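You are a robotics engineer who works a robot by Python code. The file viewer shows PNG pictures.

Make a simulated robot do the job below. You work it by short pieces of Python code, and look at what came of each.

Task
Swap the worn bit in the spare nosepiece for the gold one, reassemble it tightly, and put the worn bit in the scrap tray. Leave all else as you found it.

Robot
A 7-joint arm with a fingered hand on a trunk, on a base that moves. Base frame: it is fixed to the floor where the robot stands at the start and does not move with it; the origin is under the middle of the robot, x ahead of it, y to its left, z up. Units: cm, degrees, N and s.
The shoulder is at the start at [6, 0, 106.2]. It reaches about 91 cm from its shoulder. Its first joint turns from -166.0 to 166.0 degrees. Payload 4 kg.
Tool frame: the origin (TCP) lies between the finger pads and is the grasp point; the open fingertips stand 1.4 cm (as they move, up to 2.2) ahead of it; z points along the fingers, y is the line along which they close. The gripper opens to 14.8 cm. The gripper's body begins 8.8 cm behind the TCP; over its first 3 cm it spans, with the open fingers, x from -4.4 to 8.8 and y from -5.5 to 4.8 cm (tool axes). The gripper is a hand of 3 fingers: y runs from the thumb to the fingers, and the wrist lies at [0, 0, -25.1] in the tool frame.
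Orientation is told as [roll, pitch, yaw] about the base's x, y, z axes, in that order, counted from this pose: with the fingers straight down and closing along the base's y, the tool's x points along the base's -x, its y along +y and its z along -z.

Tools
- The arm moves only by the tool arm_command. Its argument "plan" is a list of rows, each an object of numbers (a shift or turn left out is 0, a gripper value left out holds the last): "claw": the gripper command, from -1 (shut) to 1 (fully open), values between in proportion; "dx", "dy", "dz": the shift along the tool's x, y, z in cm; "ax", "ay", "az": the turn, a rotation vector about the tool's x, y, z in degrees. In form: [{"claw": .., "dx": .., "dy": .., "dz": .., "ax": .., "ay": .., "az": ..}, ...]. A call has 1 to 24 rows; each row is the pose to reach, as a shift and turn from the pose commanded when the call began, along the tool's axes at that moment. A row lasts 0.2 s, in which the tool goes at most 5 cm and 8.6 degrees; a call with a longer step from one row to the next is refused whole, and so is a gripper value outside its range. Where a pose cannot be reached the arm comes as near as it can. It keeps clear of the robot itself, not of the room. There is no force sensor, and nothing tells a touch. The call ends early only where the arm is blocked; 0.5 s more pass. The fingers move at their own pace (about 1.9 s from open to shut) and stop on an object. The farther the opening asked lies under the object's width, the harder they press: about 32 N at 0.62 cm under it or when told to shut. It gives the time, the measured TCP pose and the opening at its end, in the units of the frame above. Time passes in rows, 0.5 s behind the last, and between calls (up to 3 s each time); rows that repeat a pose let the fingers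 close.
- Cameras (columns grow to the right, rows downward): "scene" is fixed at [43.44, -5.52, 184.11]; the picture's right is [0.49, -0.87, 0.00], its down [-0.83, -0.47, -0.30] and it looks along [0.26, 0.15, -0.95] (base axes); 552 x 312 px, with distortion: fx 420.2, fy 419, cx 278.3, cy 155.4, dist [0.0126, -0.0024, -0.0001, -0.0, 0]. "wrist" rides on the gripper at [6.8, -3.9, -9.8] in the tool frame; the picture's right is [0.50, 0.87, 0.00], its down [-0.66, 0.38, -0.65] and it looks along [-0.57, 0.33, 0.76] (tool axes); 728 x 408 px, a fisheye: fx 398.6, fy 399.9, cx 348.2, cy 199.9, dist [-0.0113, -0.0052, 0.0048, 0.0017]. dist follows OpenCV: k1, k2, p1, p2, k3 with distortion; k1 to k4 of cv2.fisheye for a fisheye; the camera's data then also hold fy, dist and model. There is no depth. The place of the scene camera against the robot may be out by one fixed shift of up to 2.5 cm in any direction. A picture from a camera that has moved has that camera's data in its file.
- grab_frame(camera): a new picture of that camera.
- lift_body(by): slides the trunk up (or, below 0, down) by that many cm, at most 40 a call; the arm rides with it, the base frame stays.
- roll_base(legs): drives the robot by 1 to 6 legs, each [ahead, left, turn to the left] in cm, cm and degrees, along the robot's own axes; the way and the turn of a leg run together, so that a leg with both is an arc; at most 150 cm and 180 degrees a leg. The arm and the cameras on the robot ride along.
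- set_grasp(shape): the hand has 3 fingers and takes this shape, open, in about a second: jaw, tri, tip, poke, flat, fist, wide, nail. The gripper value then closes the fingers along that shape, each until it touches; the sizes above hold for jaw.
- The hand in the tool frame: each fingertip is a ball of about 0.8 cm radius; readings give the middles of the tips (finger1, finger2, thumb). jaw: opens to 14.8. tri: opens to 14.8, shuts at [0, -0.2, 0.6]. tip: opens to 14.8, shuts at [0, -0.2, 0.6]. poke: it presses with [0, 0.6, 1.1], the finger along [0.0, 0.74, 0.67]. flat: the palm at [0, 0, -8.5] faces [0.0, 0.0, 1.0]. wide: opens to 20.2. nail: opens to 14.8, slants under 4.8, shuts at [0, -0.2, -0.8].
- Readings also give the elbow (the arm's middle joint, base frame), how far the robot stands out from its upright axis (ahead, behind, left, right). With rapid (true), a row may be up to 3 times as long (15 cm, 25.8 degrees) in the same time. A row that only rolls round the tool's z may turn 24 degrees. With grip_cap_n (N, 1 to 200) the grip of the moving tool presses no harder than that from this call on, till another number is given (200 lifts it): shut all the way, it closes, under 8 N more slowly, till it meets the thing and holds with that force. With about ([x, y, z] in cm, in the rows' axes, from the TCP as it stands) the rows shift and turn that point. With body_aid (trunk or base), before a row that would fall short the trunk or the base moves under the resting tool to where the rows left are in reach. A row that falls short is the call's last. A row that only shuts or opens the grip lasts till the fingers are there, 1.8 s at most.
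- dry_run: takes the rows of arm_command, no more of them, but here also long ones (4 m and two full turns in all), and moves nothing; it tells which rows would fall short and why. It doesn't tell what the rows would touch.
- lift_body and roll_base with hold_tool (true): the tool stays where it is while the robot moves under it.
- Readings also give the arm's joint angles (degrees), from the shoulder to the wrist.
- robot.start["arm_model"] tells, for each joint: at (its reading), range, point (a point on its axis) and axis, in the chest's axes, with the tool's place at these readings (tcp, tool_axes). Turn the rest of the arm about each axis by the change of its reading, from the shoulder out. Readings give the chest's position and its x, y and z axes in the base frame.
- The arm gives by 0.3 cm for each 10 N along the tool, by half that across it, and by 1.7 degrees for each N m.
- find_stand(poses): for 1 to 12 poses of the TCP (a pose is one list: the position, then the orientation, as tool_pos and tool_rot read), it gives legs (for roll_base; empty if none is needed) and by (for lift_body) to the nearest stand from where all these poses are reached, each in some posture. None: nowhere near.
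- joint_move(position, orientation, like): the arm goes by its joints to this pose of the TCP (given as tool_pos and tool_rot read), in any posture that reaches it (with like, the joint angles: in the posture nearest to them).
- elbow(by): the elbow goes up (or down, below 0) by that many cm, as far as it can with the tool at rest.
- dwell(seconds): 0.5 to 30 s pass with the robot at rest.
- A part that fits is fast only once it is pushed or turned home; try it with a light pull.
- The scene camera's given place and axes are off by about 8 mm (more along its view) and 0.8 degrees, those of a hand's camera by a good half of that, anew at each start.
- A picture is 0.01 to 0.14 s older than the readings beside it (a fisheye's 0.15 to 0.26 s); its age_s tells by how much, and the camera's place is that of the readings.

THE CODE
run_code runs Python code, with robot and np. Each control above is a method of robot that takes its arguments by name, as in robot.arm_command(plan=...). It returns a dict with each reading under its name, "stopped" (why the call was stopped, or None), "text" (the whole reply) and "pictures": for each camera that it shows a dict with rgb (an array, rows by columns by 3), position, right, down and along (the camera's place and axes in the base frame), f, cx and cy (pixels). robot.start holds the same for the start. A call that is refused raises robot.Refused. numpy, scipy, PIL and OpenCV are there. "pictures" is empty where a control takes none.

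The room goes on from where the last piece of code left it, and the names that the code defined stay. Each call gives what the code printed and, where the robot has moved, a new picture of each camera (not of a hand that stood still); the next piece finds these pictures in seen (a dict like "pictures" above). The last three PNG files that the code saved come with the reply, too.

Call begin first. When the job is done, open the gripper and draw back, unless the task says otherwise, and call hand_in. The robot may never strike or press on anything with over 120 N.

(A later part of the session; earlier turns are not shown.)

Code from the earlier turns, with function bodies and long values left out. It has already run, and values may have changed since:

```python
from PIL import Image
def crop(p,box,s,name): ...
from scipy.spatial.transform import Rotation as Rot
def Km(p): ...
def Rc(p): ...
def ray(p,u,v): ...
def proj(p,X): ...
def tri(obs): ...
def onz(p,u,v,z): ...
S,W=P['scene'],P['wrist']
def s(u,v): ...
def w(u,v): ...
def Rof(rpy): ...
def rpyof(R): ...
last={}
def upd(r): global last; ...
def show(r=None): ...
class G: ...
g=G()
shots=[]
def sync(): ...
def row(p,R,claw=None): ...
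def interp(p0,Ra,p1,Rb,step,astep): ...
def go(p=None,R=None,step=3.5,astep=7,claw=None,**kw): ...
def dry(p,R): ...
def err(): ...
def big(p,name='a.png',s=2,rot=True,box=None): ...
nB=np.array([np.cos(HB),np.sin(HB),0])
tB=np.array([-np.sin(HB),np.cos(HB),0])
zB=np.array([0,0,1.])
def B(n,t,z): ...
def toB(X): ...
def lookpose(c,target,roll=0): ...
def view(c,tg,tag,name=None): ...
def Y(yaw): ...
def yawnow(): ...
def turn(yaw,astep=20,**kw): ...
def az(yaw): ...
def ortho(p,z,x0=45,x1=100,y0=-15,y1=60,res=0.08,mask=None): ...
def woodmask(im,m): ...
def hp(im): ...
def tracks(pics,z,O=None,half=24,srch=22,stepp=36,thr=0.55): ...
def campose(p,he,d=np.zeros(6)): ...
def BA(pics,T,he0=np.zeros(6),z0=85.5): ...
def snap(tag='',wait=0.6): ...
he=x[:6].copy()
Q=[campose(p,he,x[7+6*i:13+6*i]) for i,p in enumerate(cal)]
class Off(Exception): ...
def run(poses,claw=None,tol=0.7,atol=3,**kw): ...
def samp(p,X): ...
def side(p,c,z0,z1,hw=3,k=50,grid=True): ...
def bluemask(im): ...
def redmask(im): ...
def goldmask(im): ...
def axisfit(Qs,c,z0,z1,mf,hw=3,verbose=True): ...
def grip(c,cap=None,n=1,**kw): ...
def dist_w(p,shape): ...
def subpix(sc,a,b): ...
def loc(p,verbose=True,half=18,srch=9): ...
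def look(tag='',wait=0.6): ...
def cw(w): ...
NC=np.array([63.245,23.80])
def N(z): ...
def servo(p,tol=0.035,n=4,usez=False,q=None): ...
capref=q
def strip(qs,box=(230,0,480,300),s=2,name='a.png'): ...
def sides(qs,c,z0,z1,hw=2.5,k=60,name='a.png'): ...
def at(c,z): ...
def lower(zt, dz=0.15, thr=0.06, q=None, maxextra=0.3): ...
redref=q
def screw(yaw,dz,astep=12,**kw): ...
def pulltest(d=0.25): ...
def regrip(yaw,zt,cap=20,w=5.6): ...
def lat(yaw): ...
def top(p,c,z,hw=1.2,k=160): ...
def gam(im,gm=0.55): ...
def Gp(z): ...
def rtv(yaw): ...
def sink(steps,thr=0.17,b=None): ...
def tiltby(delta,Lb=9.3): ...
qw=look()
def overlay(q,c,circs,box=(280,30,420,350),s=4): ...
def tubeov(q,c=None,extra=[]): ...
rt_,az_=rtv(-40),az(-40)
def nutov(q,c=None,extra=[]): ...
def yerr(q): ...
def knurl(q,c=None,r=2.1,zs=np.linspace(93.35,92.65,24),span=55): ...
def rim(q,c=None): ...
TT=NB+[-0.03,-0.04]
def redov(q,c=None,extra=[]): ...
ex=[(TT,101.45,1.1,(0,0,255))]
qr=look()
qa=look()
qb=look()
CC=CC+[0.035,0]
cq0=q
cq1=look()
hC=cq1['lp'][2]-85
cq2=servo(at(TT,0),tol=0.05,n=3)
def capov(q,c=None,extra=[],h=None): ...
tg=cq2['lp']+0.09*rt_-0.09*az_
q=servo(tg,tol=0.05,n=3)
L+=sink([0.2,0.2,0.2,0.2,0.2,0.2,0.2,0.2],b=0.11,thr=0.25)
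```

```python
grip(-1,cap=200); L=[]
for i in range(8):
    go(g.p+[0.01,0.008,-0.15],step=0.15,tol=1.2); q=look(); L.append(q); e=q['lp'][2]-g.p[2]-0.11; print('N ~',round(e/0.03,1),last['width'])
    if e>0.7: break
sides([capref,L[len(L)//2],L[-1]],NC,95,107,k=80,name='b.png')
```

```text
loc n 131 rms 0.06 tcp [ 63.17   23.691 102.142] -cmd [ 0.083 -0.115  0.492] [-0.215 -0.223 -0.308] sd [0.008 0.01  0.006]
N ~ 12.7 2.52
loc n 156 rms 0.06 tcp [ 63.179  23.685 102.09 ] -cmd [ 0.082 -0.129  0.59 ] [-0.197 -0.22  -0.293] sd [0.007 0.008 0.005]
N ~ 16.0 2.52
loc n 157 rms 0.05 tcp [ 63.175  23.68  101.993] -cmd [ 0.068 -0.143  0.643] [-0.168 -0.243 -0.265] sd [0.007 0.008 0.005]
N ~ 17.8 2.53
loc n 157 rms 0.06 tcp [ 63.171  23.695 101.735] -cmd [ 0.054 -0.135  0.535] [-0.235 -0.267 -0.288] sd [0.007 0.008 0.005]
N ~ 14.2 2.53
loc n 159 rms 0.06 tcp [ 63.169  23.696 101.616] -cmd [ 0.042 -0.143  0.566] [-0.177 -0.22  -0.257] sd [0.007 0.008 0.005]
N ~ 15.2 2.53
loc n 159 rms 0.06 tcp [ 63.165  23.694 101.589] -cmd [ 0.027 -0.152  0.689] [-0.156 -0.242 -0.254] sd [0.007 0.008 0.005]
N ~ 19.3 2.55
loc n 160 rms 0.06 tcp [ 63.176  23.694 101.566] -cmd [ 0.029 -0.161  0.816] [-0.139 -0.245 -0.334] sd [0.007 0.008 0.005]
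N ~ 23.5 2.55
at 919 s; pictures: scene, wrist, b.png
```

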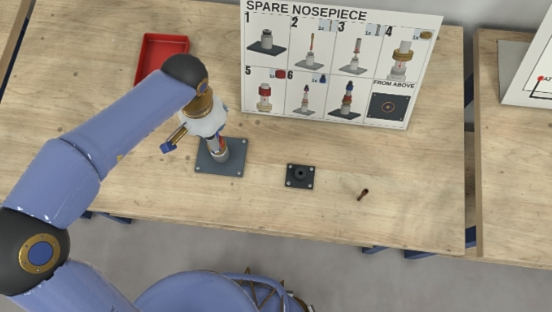

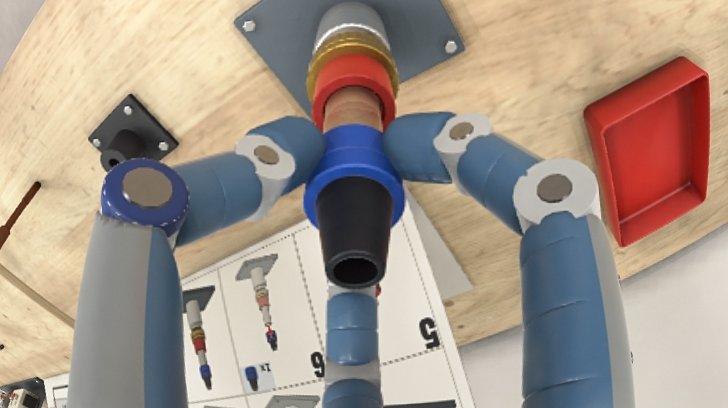

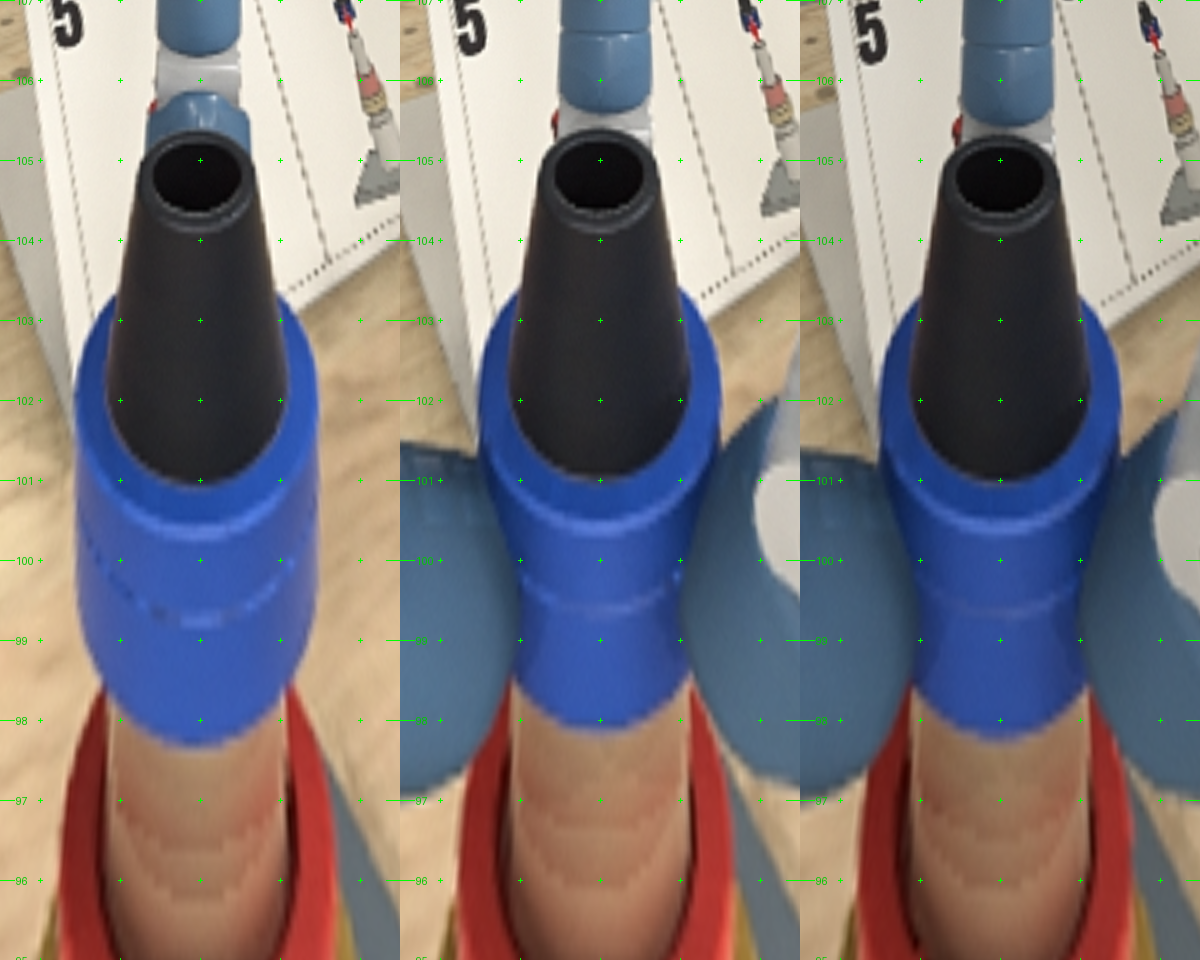

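```python
z0=g.p[2]
go(g.p+[0,0,0.85],step=0.2,tol=1.2); qa=look(); go(g.p+[0,0,0.2],step=0.1); qp=look()
go(at(g.p,z0+0.05),step=0.2,tol=1.2); qh=look(); go(g.p+[0,0,0.75],step=0.2,tol=1.2); grip(-1,cap=5,n=2); grip(cw(5.5),cap=15)
go(N(101.7)+[-0.1,0.08,0],step=0.2); qf=look()
sides([capref,qp,qf],NC,95,107,k=80,name='b.png')
```

```text
loc n 161 rms 0.06 tcp [ 63.161  23.718 101.678] -cmd [ 0.014 -0.137  0.078] [-0.301 -0.053 -0.306] sd [0.007 0.008 0.005]
loc n 159 rms 0.06 tcp [ 63.157  23.715 101.716] -cmd [ 0.01  -0.139 -0.084] [-0.346 -0.018 -0.353] sd [0.007 0.008 0.005]
loc n 159 rms 0.06 tcp [ 63.181  23.696 101.585] -cmd [ 0.034 -0.159  0.785] [-0.192 -0.181 -0.339] sd [0.007 0.008 0.005]
loc n 131 rms 0.07 tcp [ 63.256  23.784 101.924] -cmd [ 0.111 -0.096  0.224] [-0.239 -0.245 -0.251] sd [0.007 0.013 0.007]
at 929 s; pictures: scene, wrist, b.png
```

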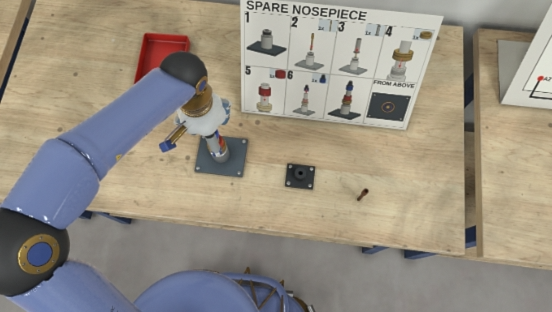

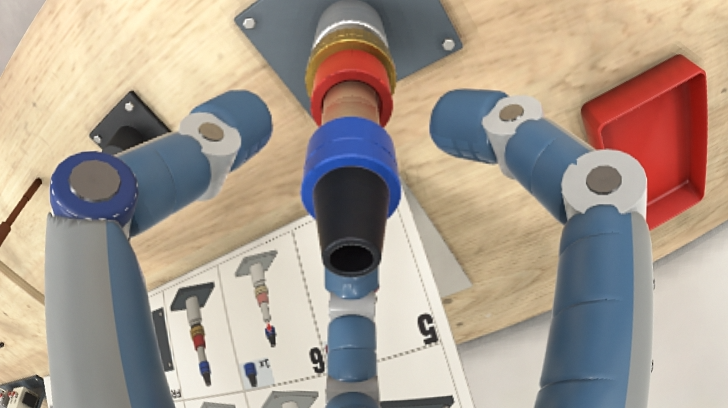

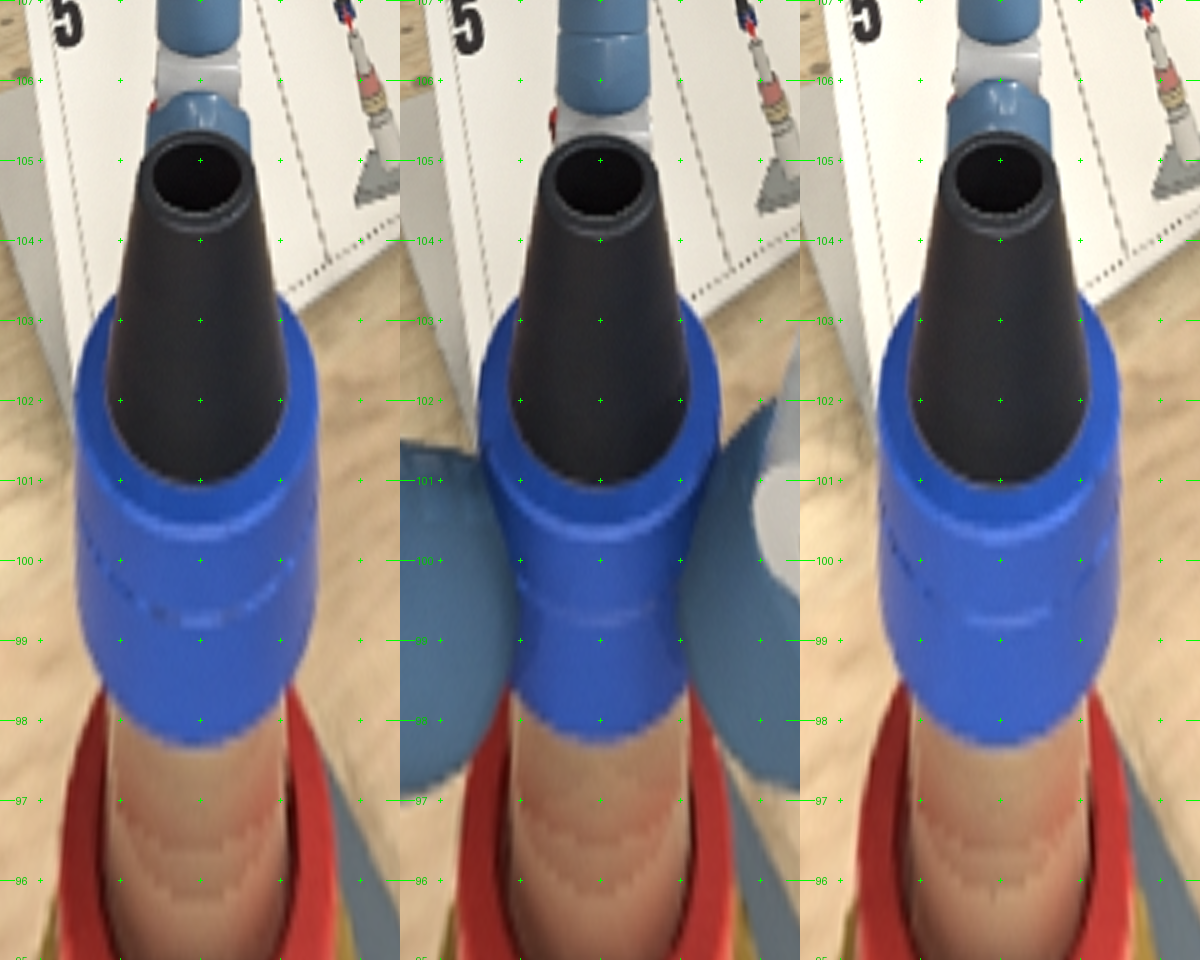

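```python
go(at(g.p,112),step=2); grip(cw(9))
go(B(68,22,112)); turn(-25); go(B(70,24,98),step=2.5); qa=look()
go(B(74,14,108),step=2.5); turn(-10); qb=look()
big(qa,'a.png'); big(qb,'b.png')
```

```text
loc n 267 rms 0.09 tcp [55.488 49.402 98.106] -cmd [0.258 0.151 0.106] [-0.159 -0.071 -0.112] sd [0.004 0.005 0.006]
loc n 261 rms 0.10 tcp [ 63.033  41.617 108.116] -cmd [0.241 0.035 0.116] [-0.139 -0.118 -0.18 ] sd [0.008 0.01  0.008]
at 939 s; pictures: scene, wrist, a.png, b.png
```

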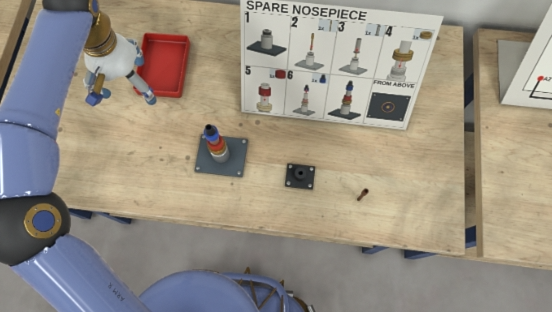

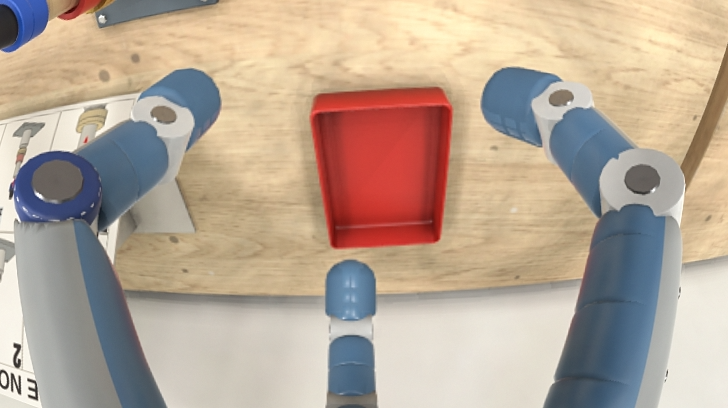

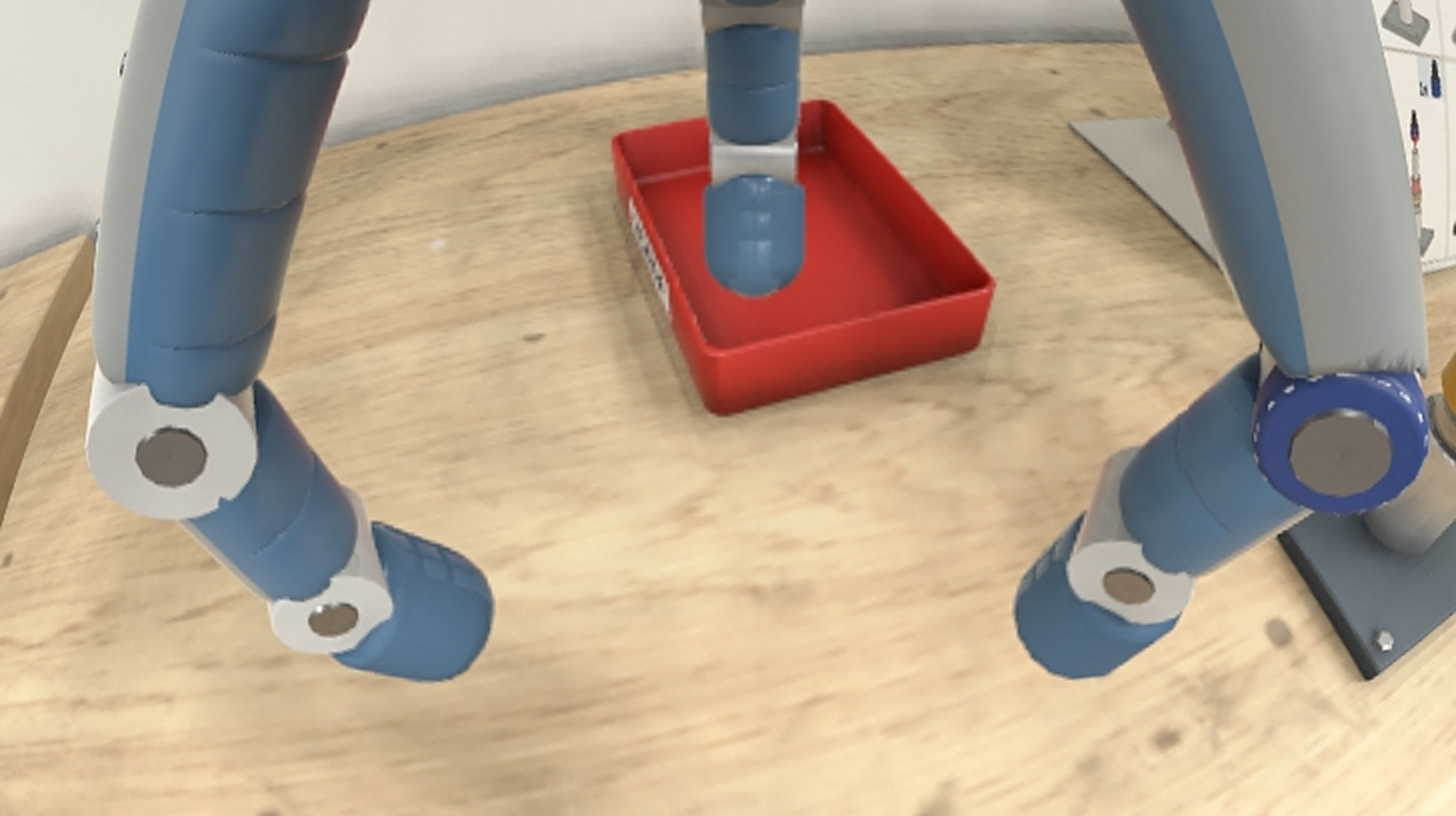

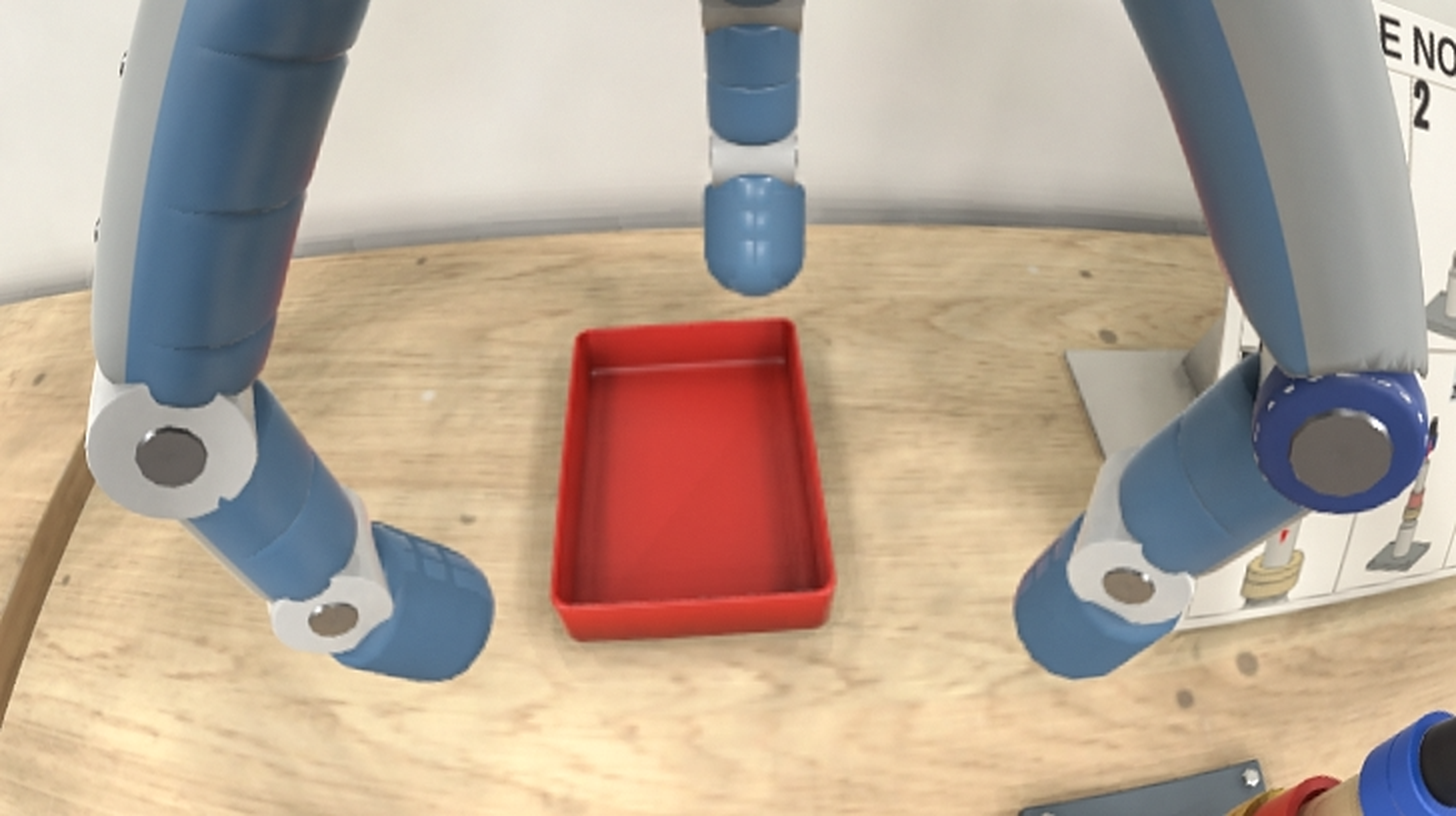

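```python
def ub(q,u,v): return (q,727.5-u/2,407.5-v/2)
for n,a,b in [('nl',(712,352),(556,600)),('nr',(994,284),(832,587)),('fr',(826,102),(792,321)),('fl',(614,137),(577,333))]:
    X,e=tri([ub(qa,*a),ub(qb,*b)]); print(n,toB(X),e)
cands=[campose(s_,he) for s_ in shots if abs(s_['tp'][0]-43.5)<1 and abs(s_['tp'][2]-100.5)<1]+[campose(s_,he) for s_ in shots if abs(s_['tp'][0]-53.8)<1 and abs(s_['tp'][2]-89.5)<0.5]
ns=np.linspace(97,83,840); zs=np.linspace(89,85,240)
X=ns[None,:,None]*nB+zs[:,None,None]*zB+21.5*tB
Image.fromarray(np.vstack([samp(c,X) for c in (qa,cands[0],cands[2])])).save('a.png')
```

```text
nl [82.217 21.833 88.43 ] [0.1, 0.1]
nr [82.4   10.378 88.476] [0.0, 0.0]
fr [99.092 10.66  88.155] [0.05, 0.05]
fl [98.289 22.328 88.605] [0.06, 0.06]
at 939 s; pictures: a.png
```

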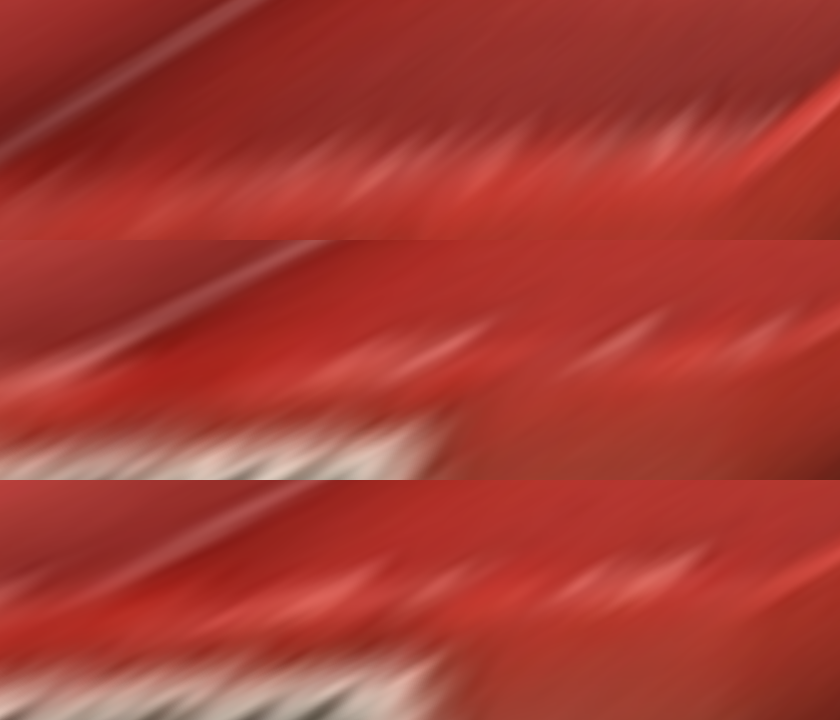

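```python
X=ns[None,:,None]*nB+zs[:,None,None]*zB+22.3*tB
Image.fromarray(np.vstack([samp(c,X) for c in (cands[0],cands[2],cands[3])])).save('a.png')
go(at(g.p,114)); grip(cw(4.5)); WC=np.array([69.72,-10.97])
go(B(58,-5,114)); go(at(WC,114)); turn(-127); go(at(WC,99)+[-0.08,0.08,0],step=2); qa=look()
Image.fromarray(gam(np.hstack([top(qw,WC,94.4),top(qa,WC,94.4)]),0.6)).save('b.png')
```

```text
loc n 49 rms 0.09 tcp [ 69.579 -10.888  99.111] -cmd [-0.061  0.002  0.111] [-0.197 -0.027 -0.195] sd [0.015 0.024 0.014]
at 950 s; pictures: scene, wrist, a.png, b.png
```

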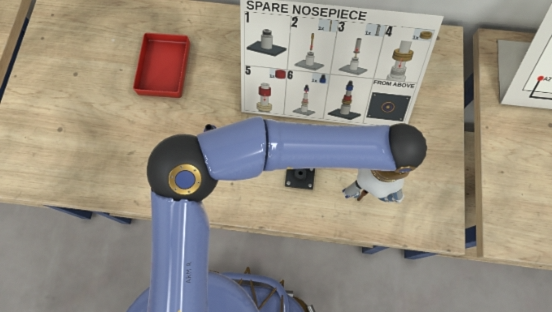

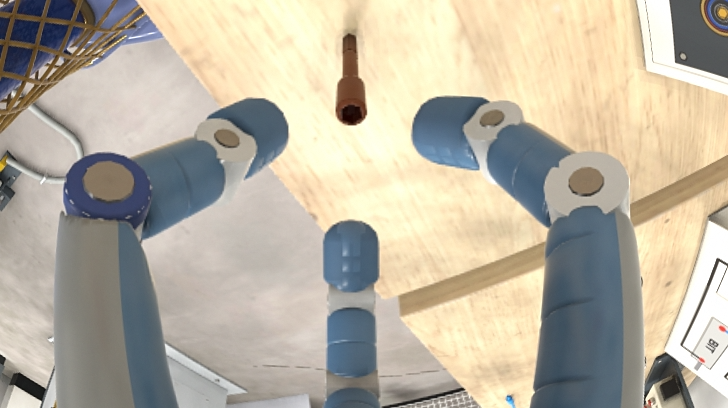

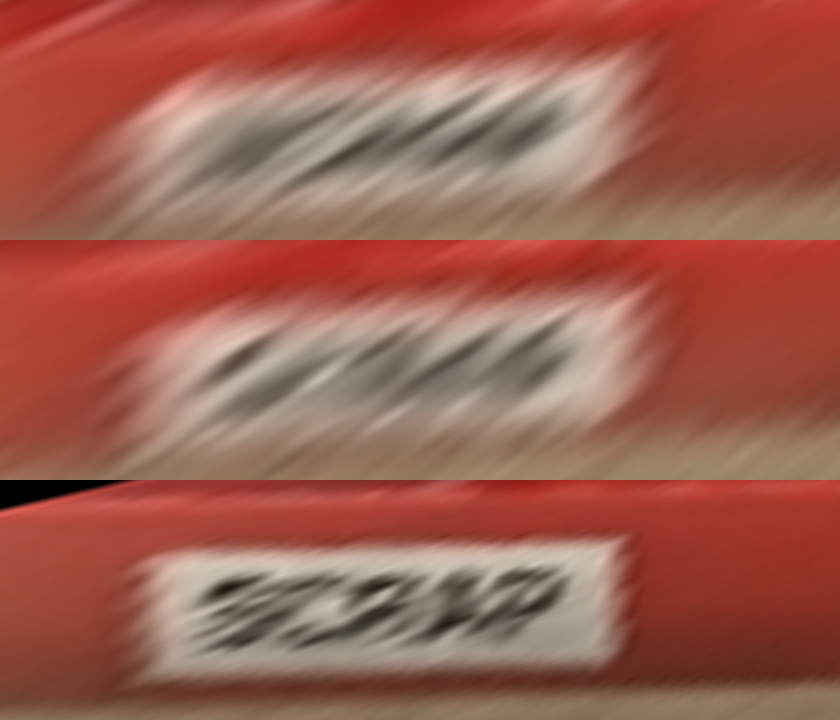

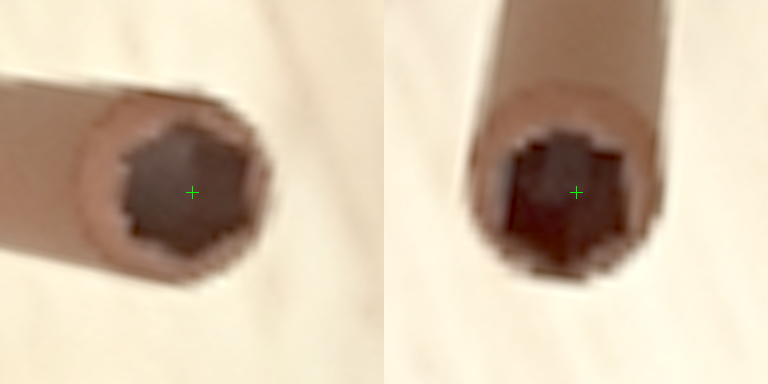

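```python
WC=WC+[-0.04,0]
go(g.p+at(WC-qa['lp'][:2],93.45-qa['lp'][2]),step=1); q=servo(at(WC,0),tol=0.06,n=4)
grip(cw(2.0)); grip(-1,cap=18); wq=look(); hW=wq['lp'][2]-85; print(last['width'],last['fingertips'],hW)
go(g.p+[0,0,1.5],step=0.4); go(at(g.p,117),step=2); qa=look()
def trayR(al): return Rot.from_rotvec(-np.radians(al)*tB).as_matrix()@Y(-127)
Rt=trayR(57); tipT=B(95.3,16.3,85.9); pT=tipT-Rt[:,2]*hW; print(toB(pT),Rt[:,2]@nB)
print(robot.dry_run(plan=[row(B(56,-5,117),Y(-127)),row(B(66,17,117),Y(-127)),row(B(75,16.3,112),Rt),row(pT+[0,0,10],Rt),row(pT,Rt)])['text'])
Image.fromarray(gam(np.hstack([side(q,q['lp'],q['lp'][2]-11,q['lp'][2]+2.5,1.8,80) for q in (wq,qa)]),0.7)).save('b.png')
```

```text
loc n 39 rms 0.10 tcp [ 69.702 -10.943  93.504] -cmd [-0.039  0.03   0.166] [-0.233  0.004 -0.184] sd [0.011 0.015 0.011]
loc n 60 rms 0.07 tcp [ 69.706 -10.94   93.503] -cmd [-0.035  0.032  0.165] [-0.224  0.004 -0.194] sd [0.009 0.013 0.008]
1.95 [[0.8, 0.49, 0.31], [-0.84, 0.6, 0.12], [-0.07, -1.35, 0.45]] 8.503332039296552
loc n 42 rms 0.05 tcp [ 69.773 -10.882 117.281] -cmd [0.032 0.09  0.281] [-0.215 -0.02  -0.229] sd [0.041 0.049 0.031]
[88.169 16.3   90.531] 0.8386705679454239
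every row is in reach
fingertips at the last pose, as now bent (base frame): [[75.8, 49.4, 91.3], [75.3, 48.3, 90.0], [74.7, 50.2, 89.9]]
at 960 s; pictures: scene, wrist, b.png
```

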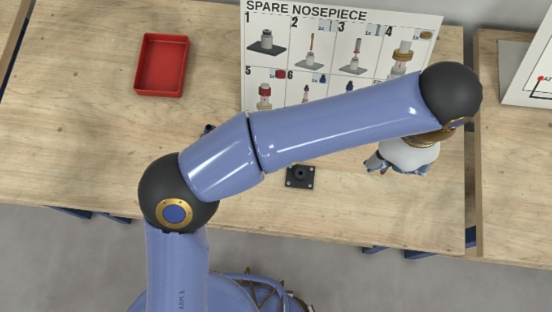

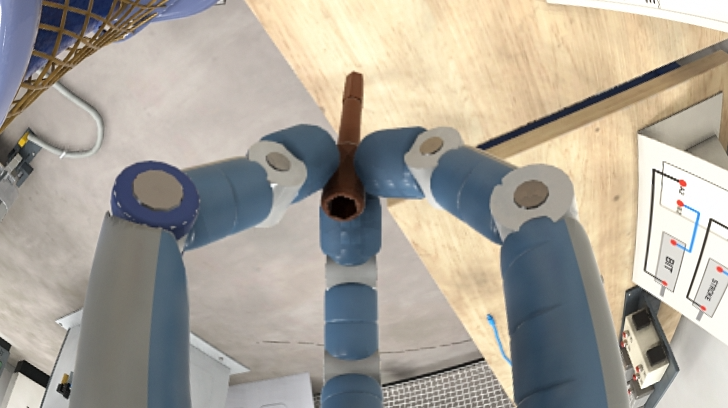

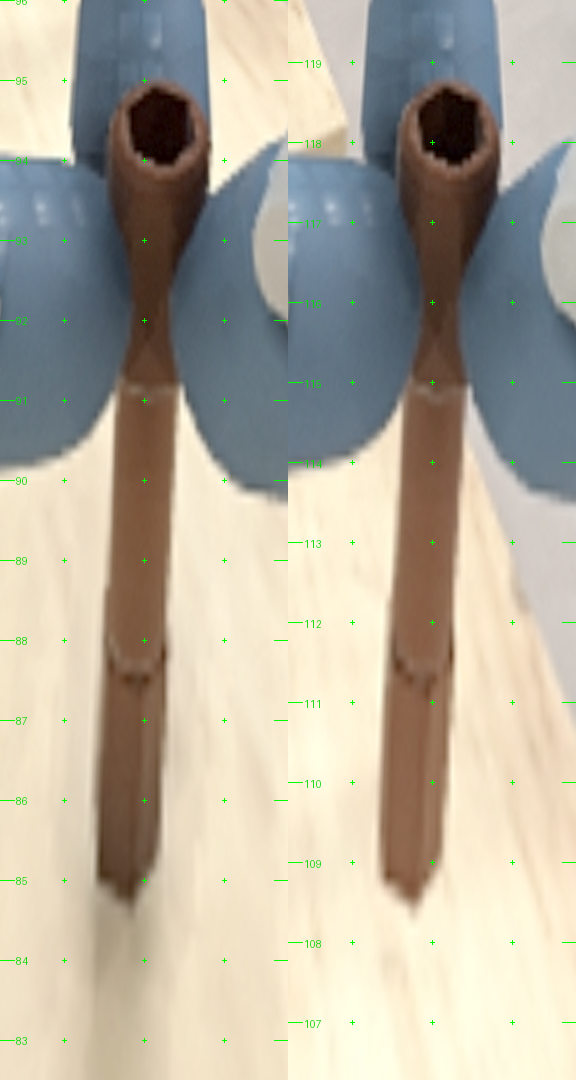

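```python
go(B(56,-5,117),step=2); go(B(62,17,117),step=2); go(B(75,16.3,112),Rt,step=2,astep=4); print(last['elbow'],toB(np.array(last['elbow'])))
go(pT+[0,0,10],step=2); go(pT+[0,0,3],step=1); q=look(); show(); print(toB(np.array(last['elbow']))); big(q,'a.png',rot=False)
```

```text
[11.5, 30.66, 126.56] [ 22.483  23.808 126.56 ]
loc n 37 rms 0.07 tcp [75.128 49.189 93.604] -cmd [ 0.165 -0.004  0.073] [-0.115 -0.015 -0.16 ] sd [0.019 0.028 0.025]
{'stopped': None, 'time_s': 974.2, 'tool_pos': [75.02, 49.15, 93.61], 'tool_rot': [37.8, 46.3, -110.5], 'width': 1.79, 'fingertips': [[0.92, 0.55, 0.3], [-1.01, 0.5, 0.29], [-0.07, -1.35, 0.45]], 'joint angles': [-72.2, 86.8, -77.5, 92.2, 124.7, 26.9, 14.6]}
[ 36.404  23.456 114.28 ]
at 974 s; pictures: scene, wrist, a.png
```

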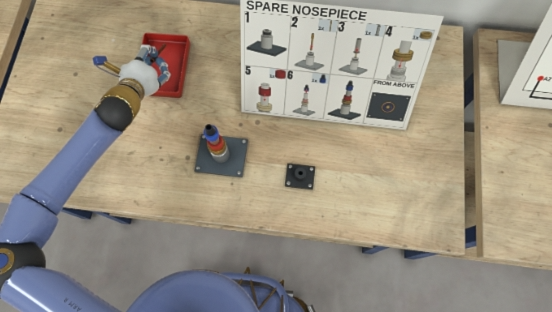

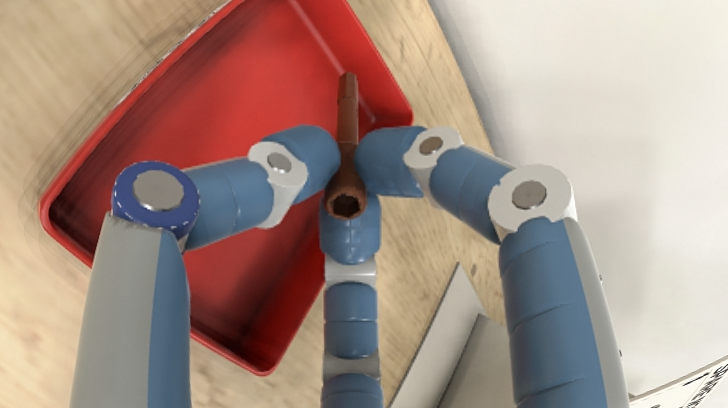

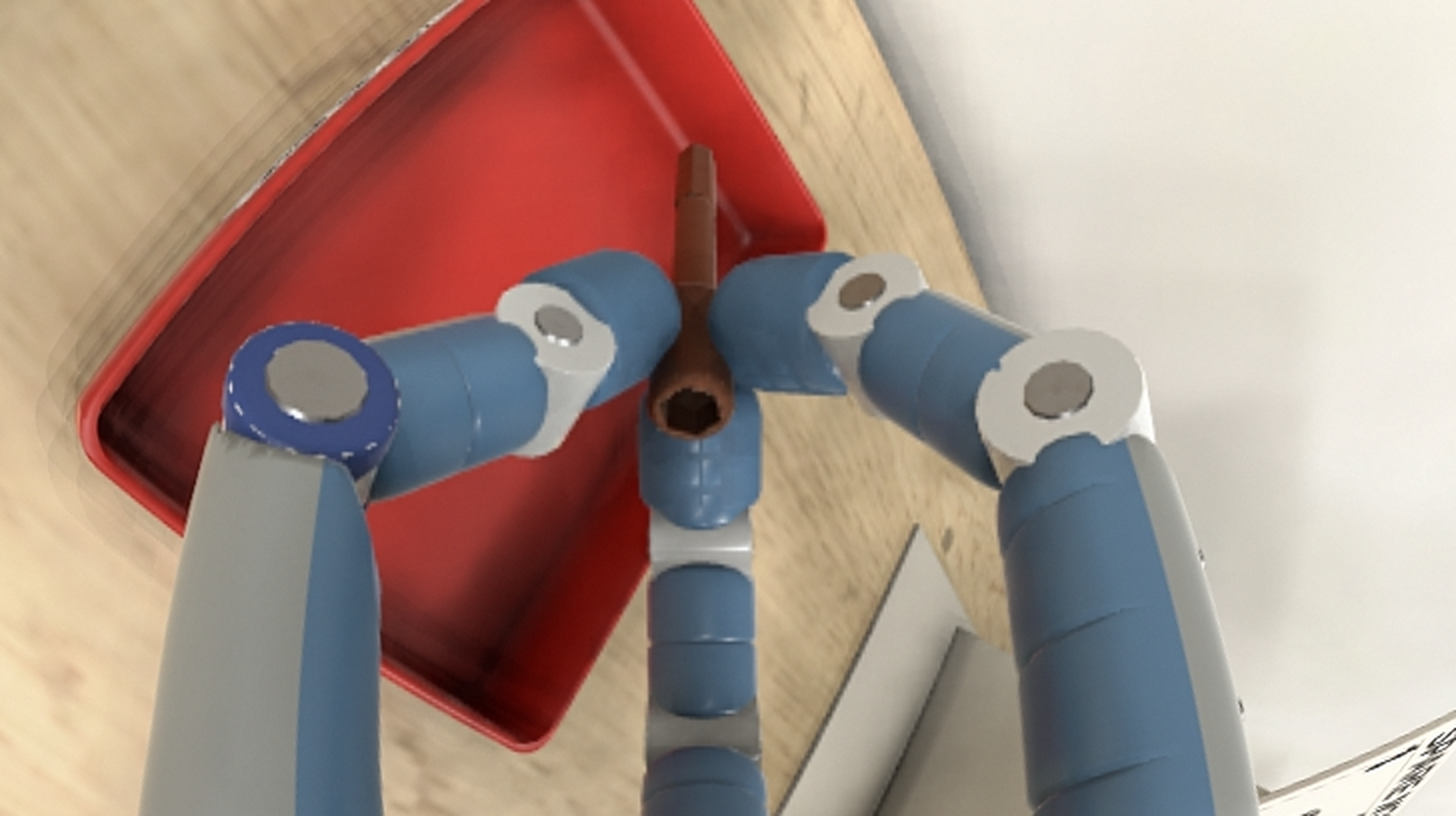

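```python
def jointpos(u,v):
    o,d=ray(q,u,v); o=q['lR'].T@(o-q['lp']); d=q['lR'].T@d; nrm=np.array([0.5,-0.866,0]); t=(1.0-o@nrm)/(d@nrm); X=o+t*d; return X@np.array([.866,.5,0]),X[2]
J=[jointpos(279,163),jointpos(157,190),jointpos(135,400)]; print(J)
for r_,z_ in J:
    for u in ([-.866,.5],[0,-1]):
        print(toB(pT+Rt@np.array([u[0]*r_,u[1]*r_,z_])),end=' ')
    print()
go(pT+[0,0,0.6],step=0.6); L=[look()]
for i in range(3):
    go(g.p-[0,0,0.4],step=0.2); L.append(look())
Image.fromarray(np.vstack([np.hstack([L[0]['rgb'],L[1]['rgb']]),np.hstack([L[2]['rgb'],L[3]['rgb']])])).save('a.png')
```

```text
[(np.float64(-2.206311226577733), np.float64(1.572825648360709)), (np.float64(-11.287546531285034), np.float64(5.719473679743114)), (np.float64(-6.310486157543795), np.float64(-6.3203768777471545))]
[90.085 18.215 90.594] [90.092 14.393 90.605] 
[96.02  26.095 92.121] [96.058  6.544 92.178] 
[84.576 21.776 96.604] [84.597 10.846 96.636] 
loc n 43 rms 0.08 tcp [75.157 49.208 91.24 ] -cmd [0.195 0.015 0.109] [-0.148  0.037 -0.244] sd [0.014 0.024 0.024]
loc n 40 rms 0.07 tcp [75.196 49.182 90.806] -cmd [ 0.233 -0.011  0.075] [-0.142 -0.019 -0.197] sd [0.015 0.026 0.025]
loc n 41 rms 0.07 tcp [75.192 49.143 90.368] -cmd [ 0.23  -0.05   0.037] [-0.175 -0.042 -0.25 ] sd [0.013 0.025 0.024]
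loc n 42 rms 0.08 tcp [75.187 49.15  89.986] -cmd [ 0.224 -0.043  0.055] [-0.077 -0.104 -0.175] sd [0.013 0.025 0.023]
at 981 s; pictures: scene, wrist, a.png
```

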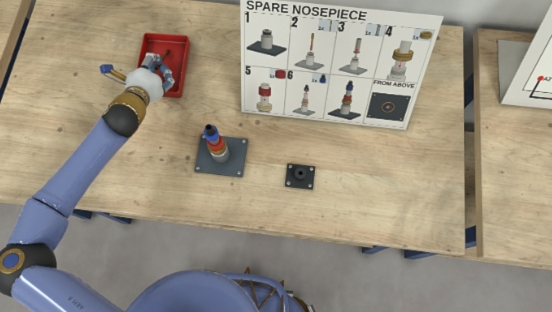

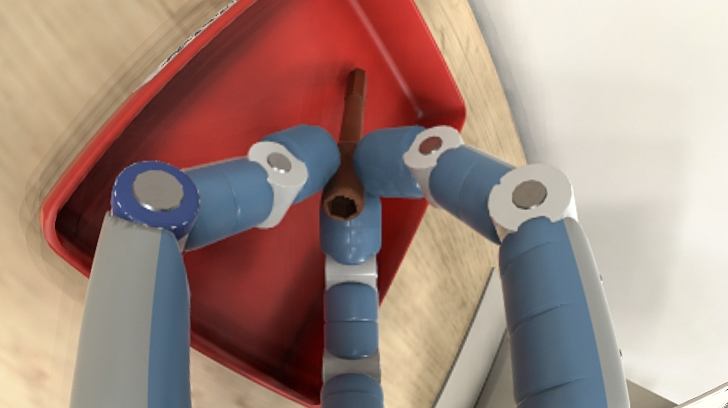

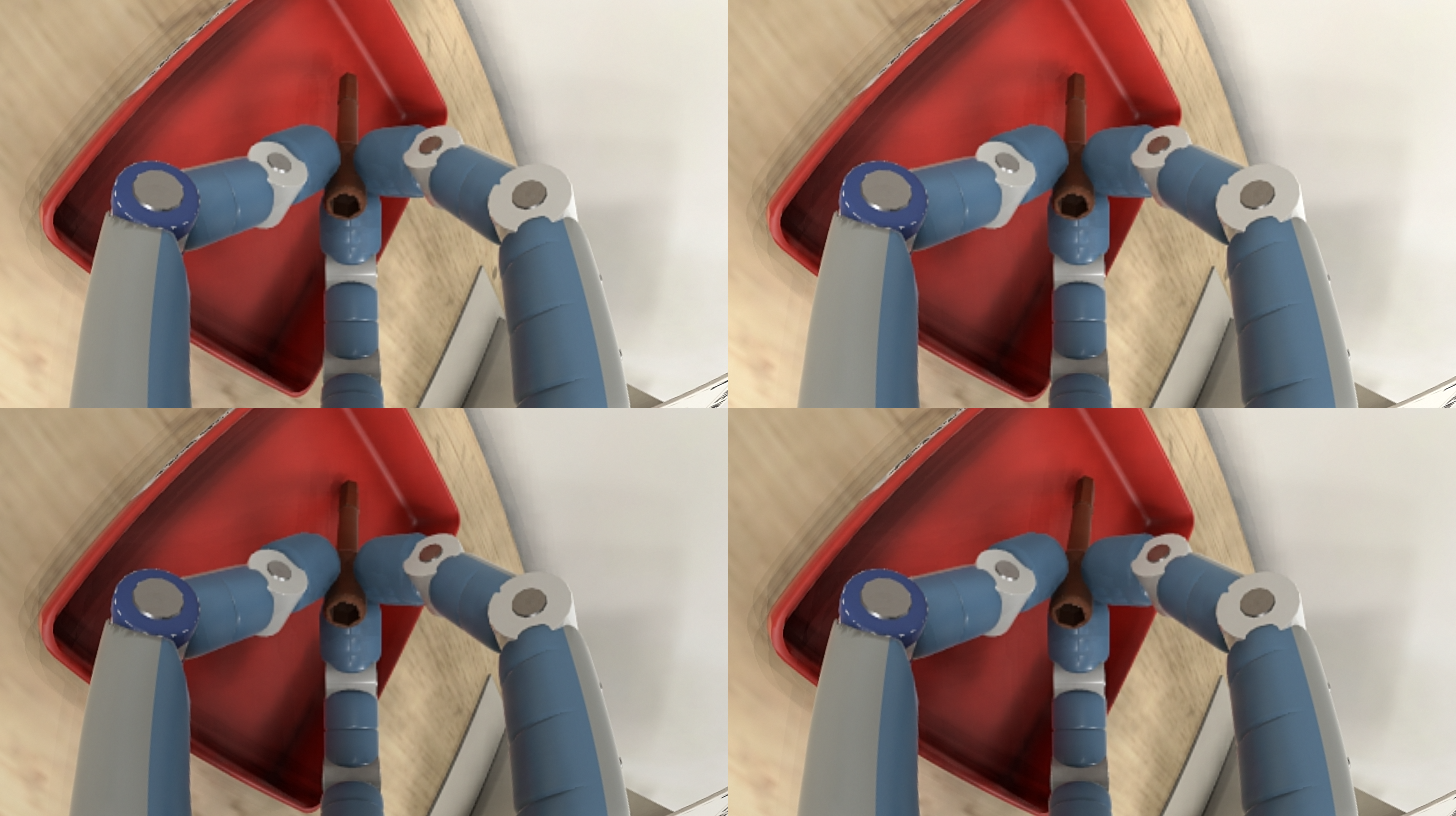

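```python
q=L[-1]
def jointpos(u,v):
    o,d=ray(q,u,v); o=q['lR'].T@(o-q['lp']); d=q['lR'].T@d; t=(1.0-o[0])/d[0]; X=o+t*d; return -X[1],X[2]
J=[jointpos(279,163),jointpos(157,190),jointpos(135,400)]; print(np.array(J))
for r_,z_ in J:
    for u in ([-.866,.5],[0,-1]):
        print(toB(q['lp']+q['lR']@np.array([u[0]*r_,u[1]*r_,z_])),end=' ')
    print()
```

```text
[[ 2.538 -1.714]
 [ 4.8   -4.041]
 [ 3.94  -7.898]]
[86.227 13.978 89.864] [86.232 18.373 89.843] 
[83.657 12.023 90.189] [83.667 20.337 90.149] 
[80.655 12.783 92.643] [80.663 19.607 92.61 ]
at 981 s; pictures: none, as the robot has not moved
```

```python
go(g.p+[0,0,0.1]); grip(-1,cap=3,n=3); L=[look()]
for w_ in (1.7,2.3,2.9):
    grip(cw(w_),n=3); L.append(look())
Image.fromarray(np.vstack([np.hstack([L[0]['rgb'],L[1]['rgb']]),np.hstack([L[2]['rgb'],L[3]['rgb']])])).save('a.png')
```

```text
loc n 44 rms 0.06 tcp [75.184 49.218 90.106] -cmd [0.221 0.025 0.075] [-0.113 -0.002 -0.236] sd [0.013 0.025 0.023]
loc n 43 rms 0.07 tcp [75.186 49.225 90.102] -cmd [0.223 0.032 0.07 ] [-0.128 -0.006 -0.249] sd [0.013 0.025 0.023]
loc n 47 rms 0.07 tcp [75.186 49.204 90.106] -cmd [0.223 0.011 0.075] [-0.106 -0.014 -0.206] sd [0.013 0.022 0.02 ]
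loc n 53 rms 0.06 tcp [75.187 49.204 90.103] -cmd [0.224 0.011 0.072] [-0.112 -0.022 -0.205] sd [0.012 0.021 0.019]
at 988 s; pictures: scene, wrist, a.png
```

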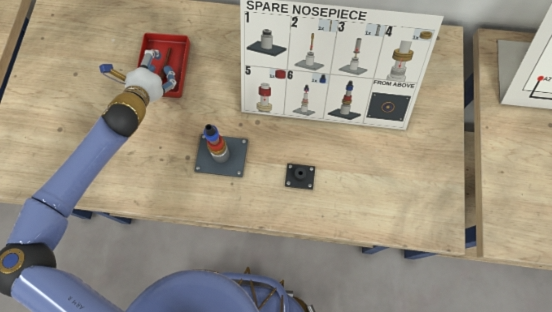

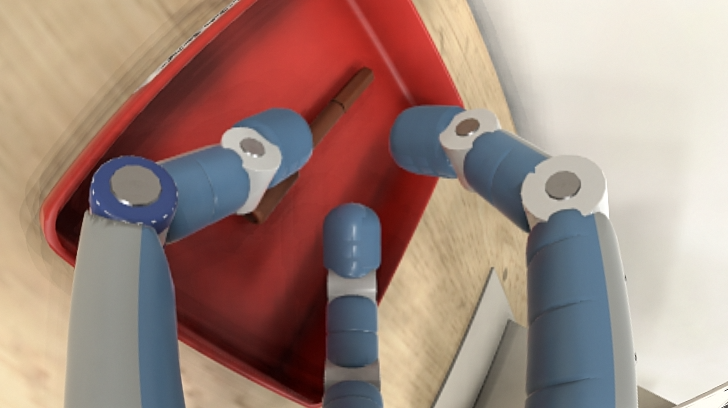

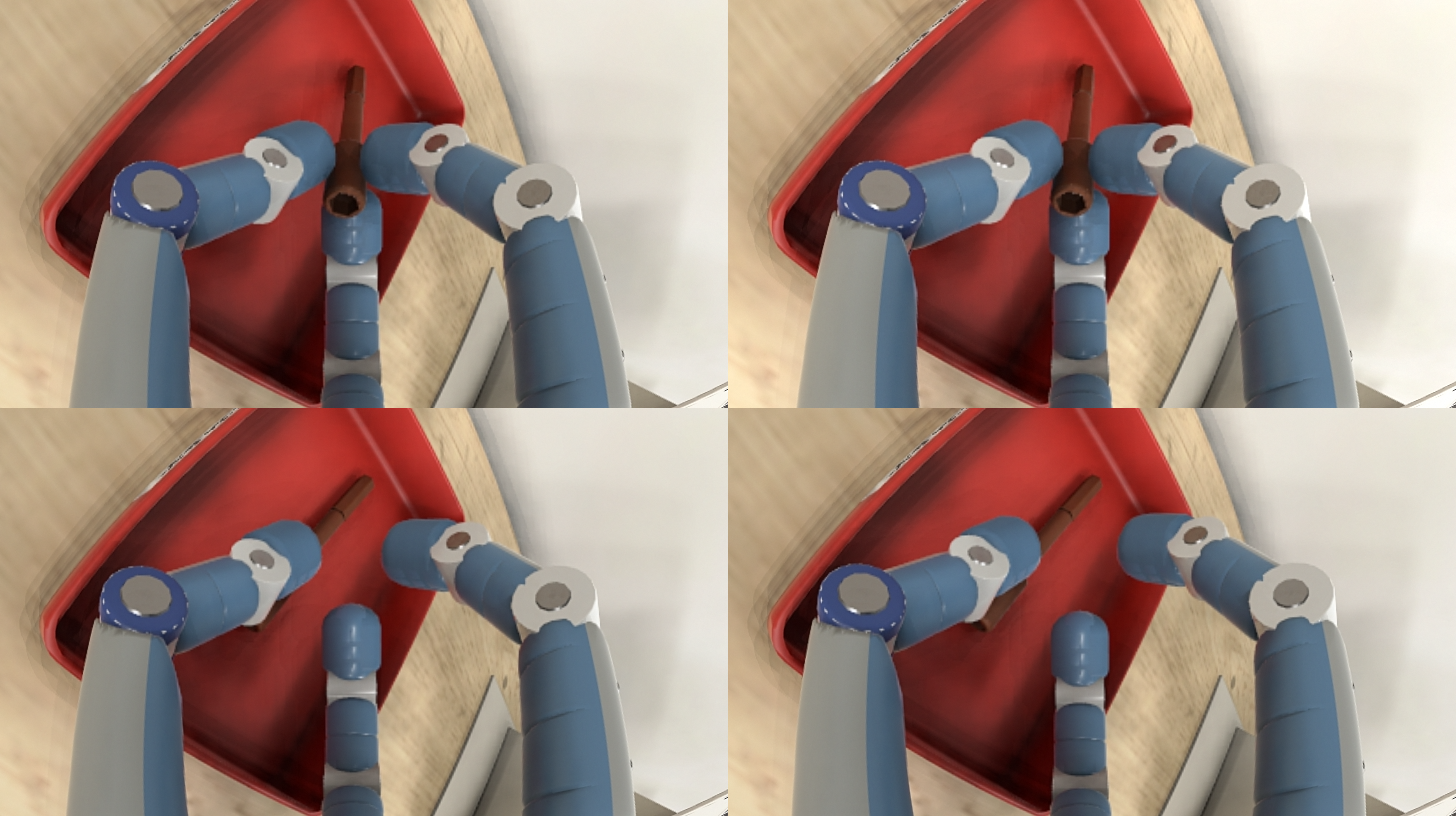

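```python
go(g.p+[0,0,10],step=1.5); go(B(75,16.3,113),step=2); go(B(68,17,113),Y(-127),step=2,astep=5); grip(1.0,cap=200); turn(-20); go(B(66,12,114)); qa=look(); big(qa,'a.png')
go(B(57,-2,114)); qb=look(); sides([Q[2],qb],NC,84,106,hw=3,k=50,name='b.png')
go(B(52,-10,122)); go(B(50,-22,122),Y(0)); upd(robot.dwell(seconds=2)); print(last['text'])
sc=robot.grab_frame(camera='scene')['pictures']['scene']
Image.fromarray(np.vstack([S['rgb'],sc['rgb']])).resize((1104,1248),Image.LANCZOS).save('c.png')
```

```text
loc n 254 rms 0.07 tcp [ 56.356  36.775 114.208] -cmd [0.163 0.137 0.208] [-0.082 -0.027 -0.265] sd [0.015 0.015 0.01 ]
loc n 269 rms 0.04 tcp [ 53.471  20.26  114.274] -cmd [0.15  0.015 0.274] [-0.071 -0.042 -0.273] sd [0.015 0.015 0.009]
time_s: 1006.5
tool_pos: [54.65, -0.94, 122.13]
tool_rot: [-0.2, 0.0, -0.3]
width: 14.73
shape: tri
fingertips: [[7.08, 4.17, 0.58], [-7.11, 4.11, 0.67], [-0.01, -8.25, 0.61]]
joint angles: [-91.4, 14.9, -130.5, 105.6, 11.2, 84.3, -108.4]
elbow: [23.56, 8.71, 146.86]
trunk travel left (down, up): [-57.3, 1.7]
robot x, y, heading: [18.17, -0.67, 22.6]
stands out: [42.7, 33.7, 34.1, 29.3]
chest position: [18.13, -0.43, 113.7]
chest axes: [[0.9228, 0.3852, 0.0], [-0.3852, 0.9228, -0.0001], [0.0, 0.0001, 1.0]]
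at 1006 s; pictures: scene, wrist, a.png, b.png, c.png
```

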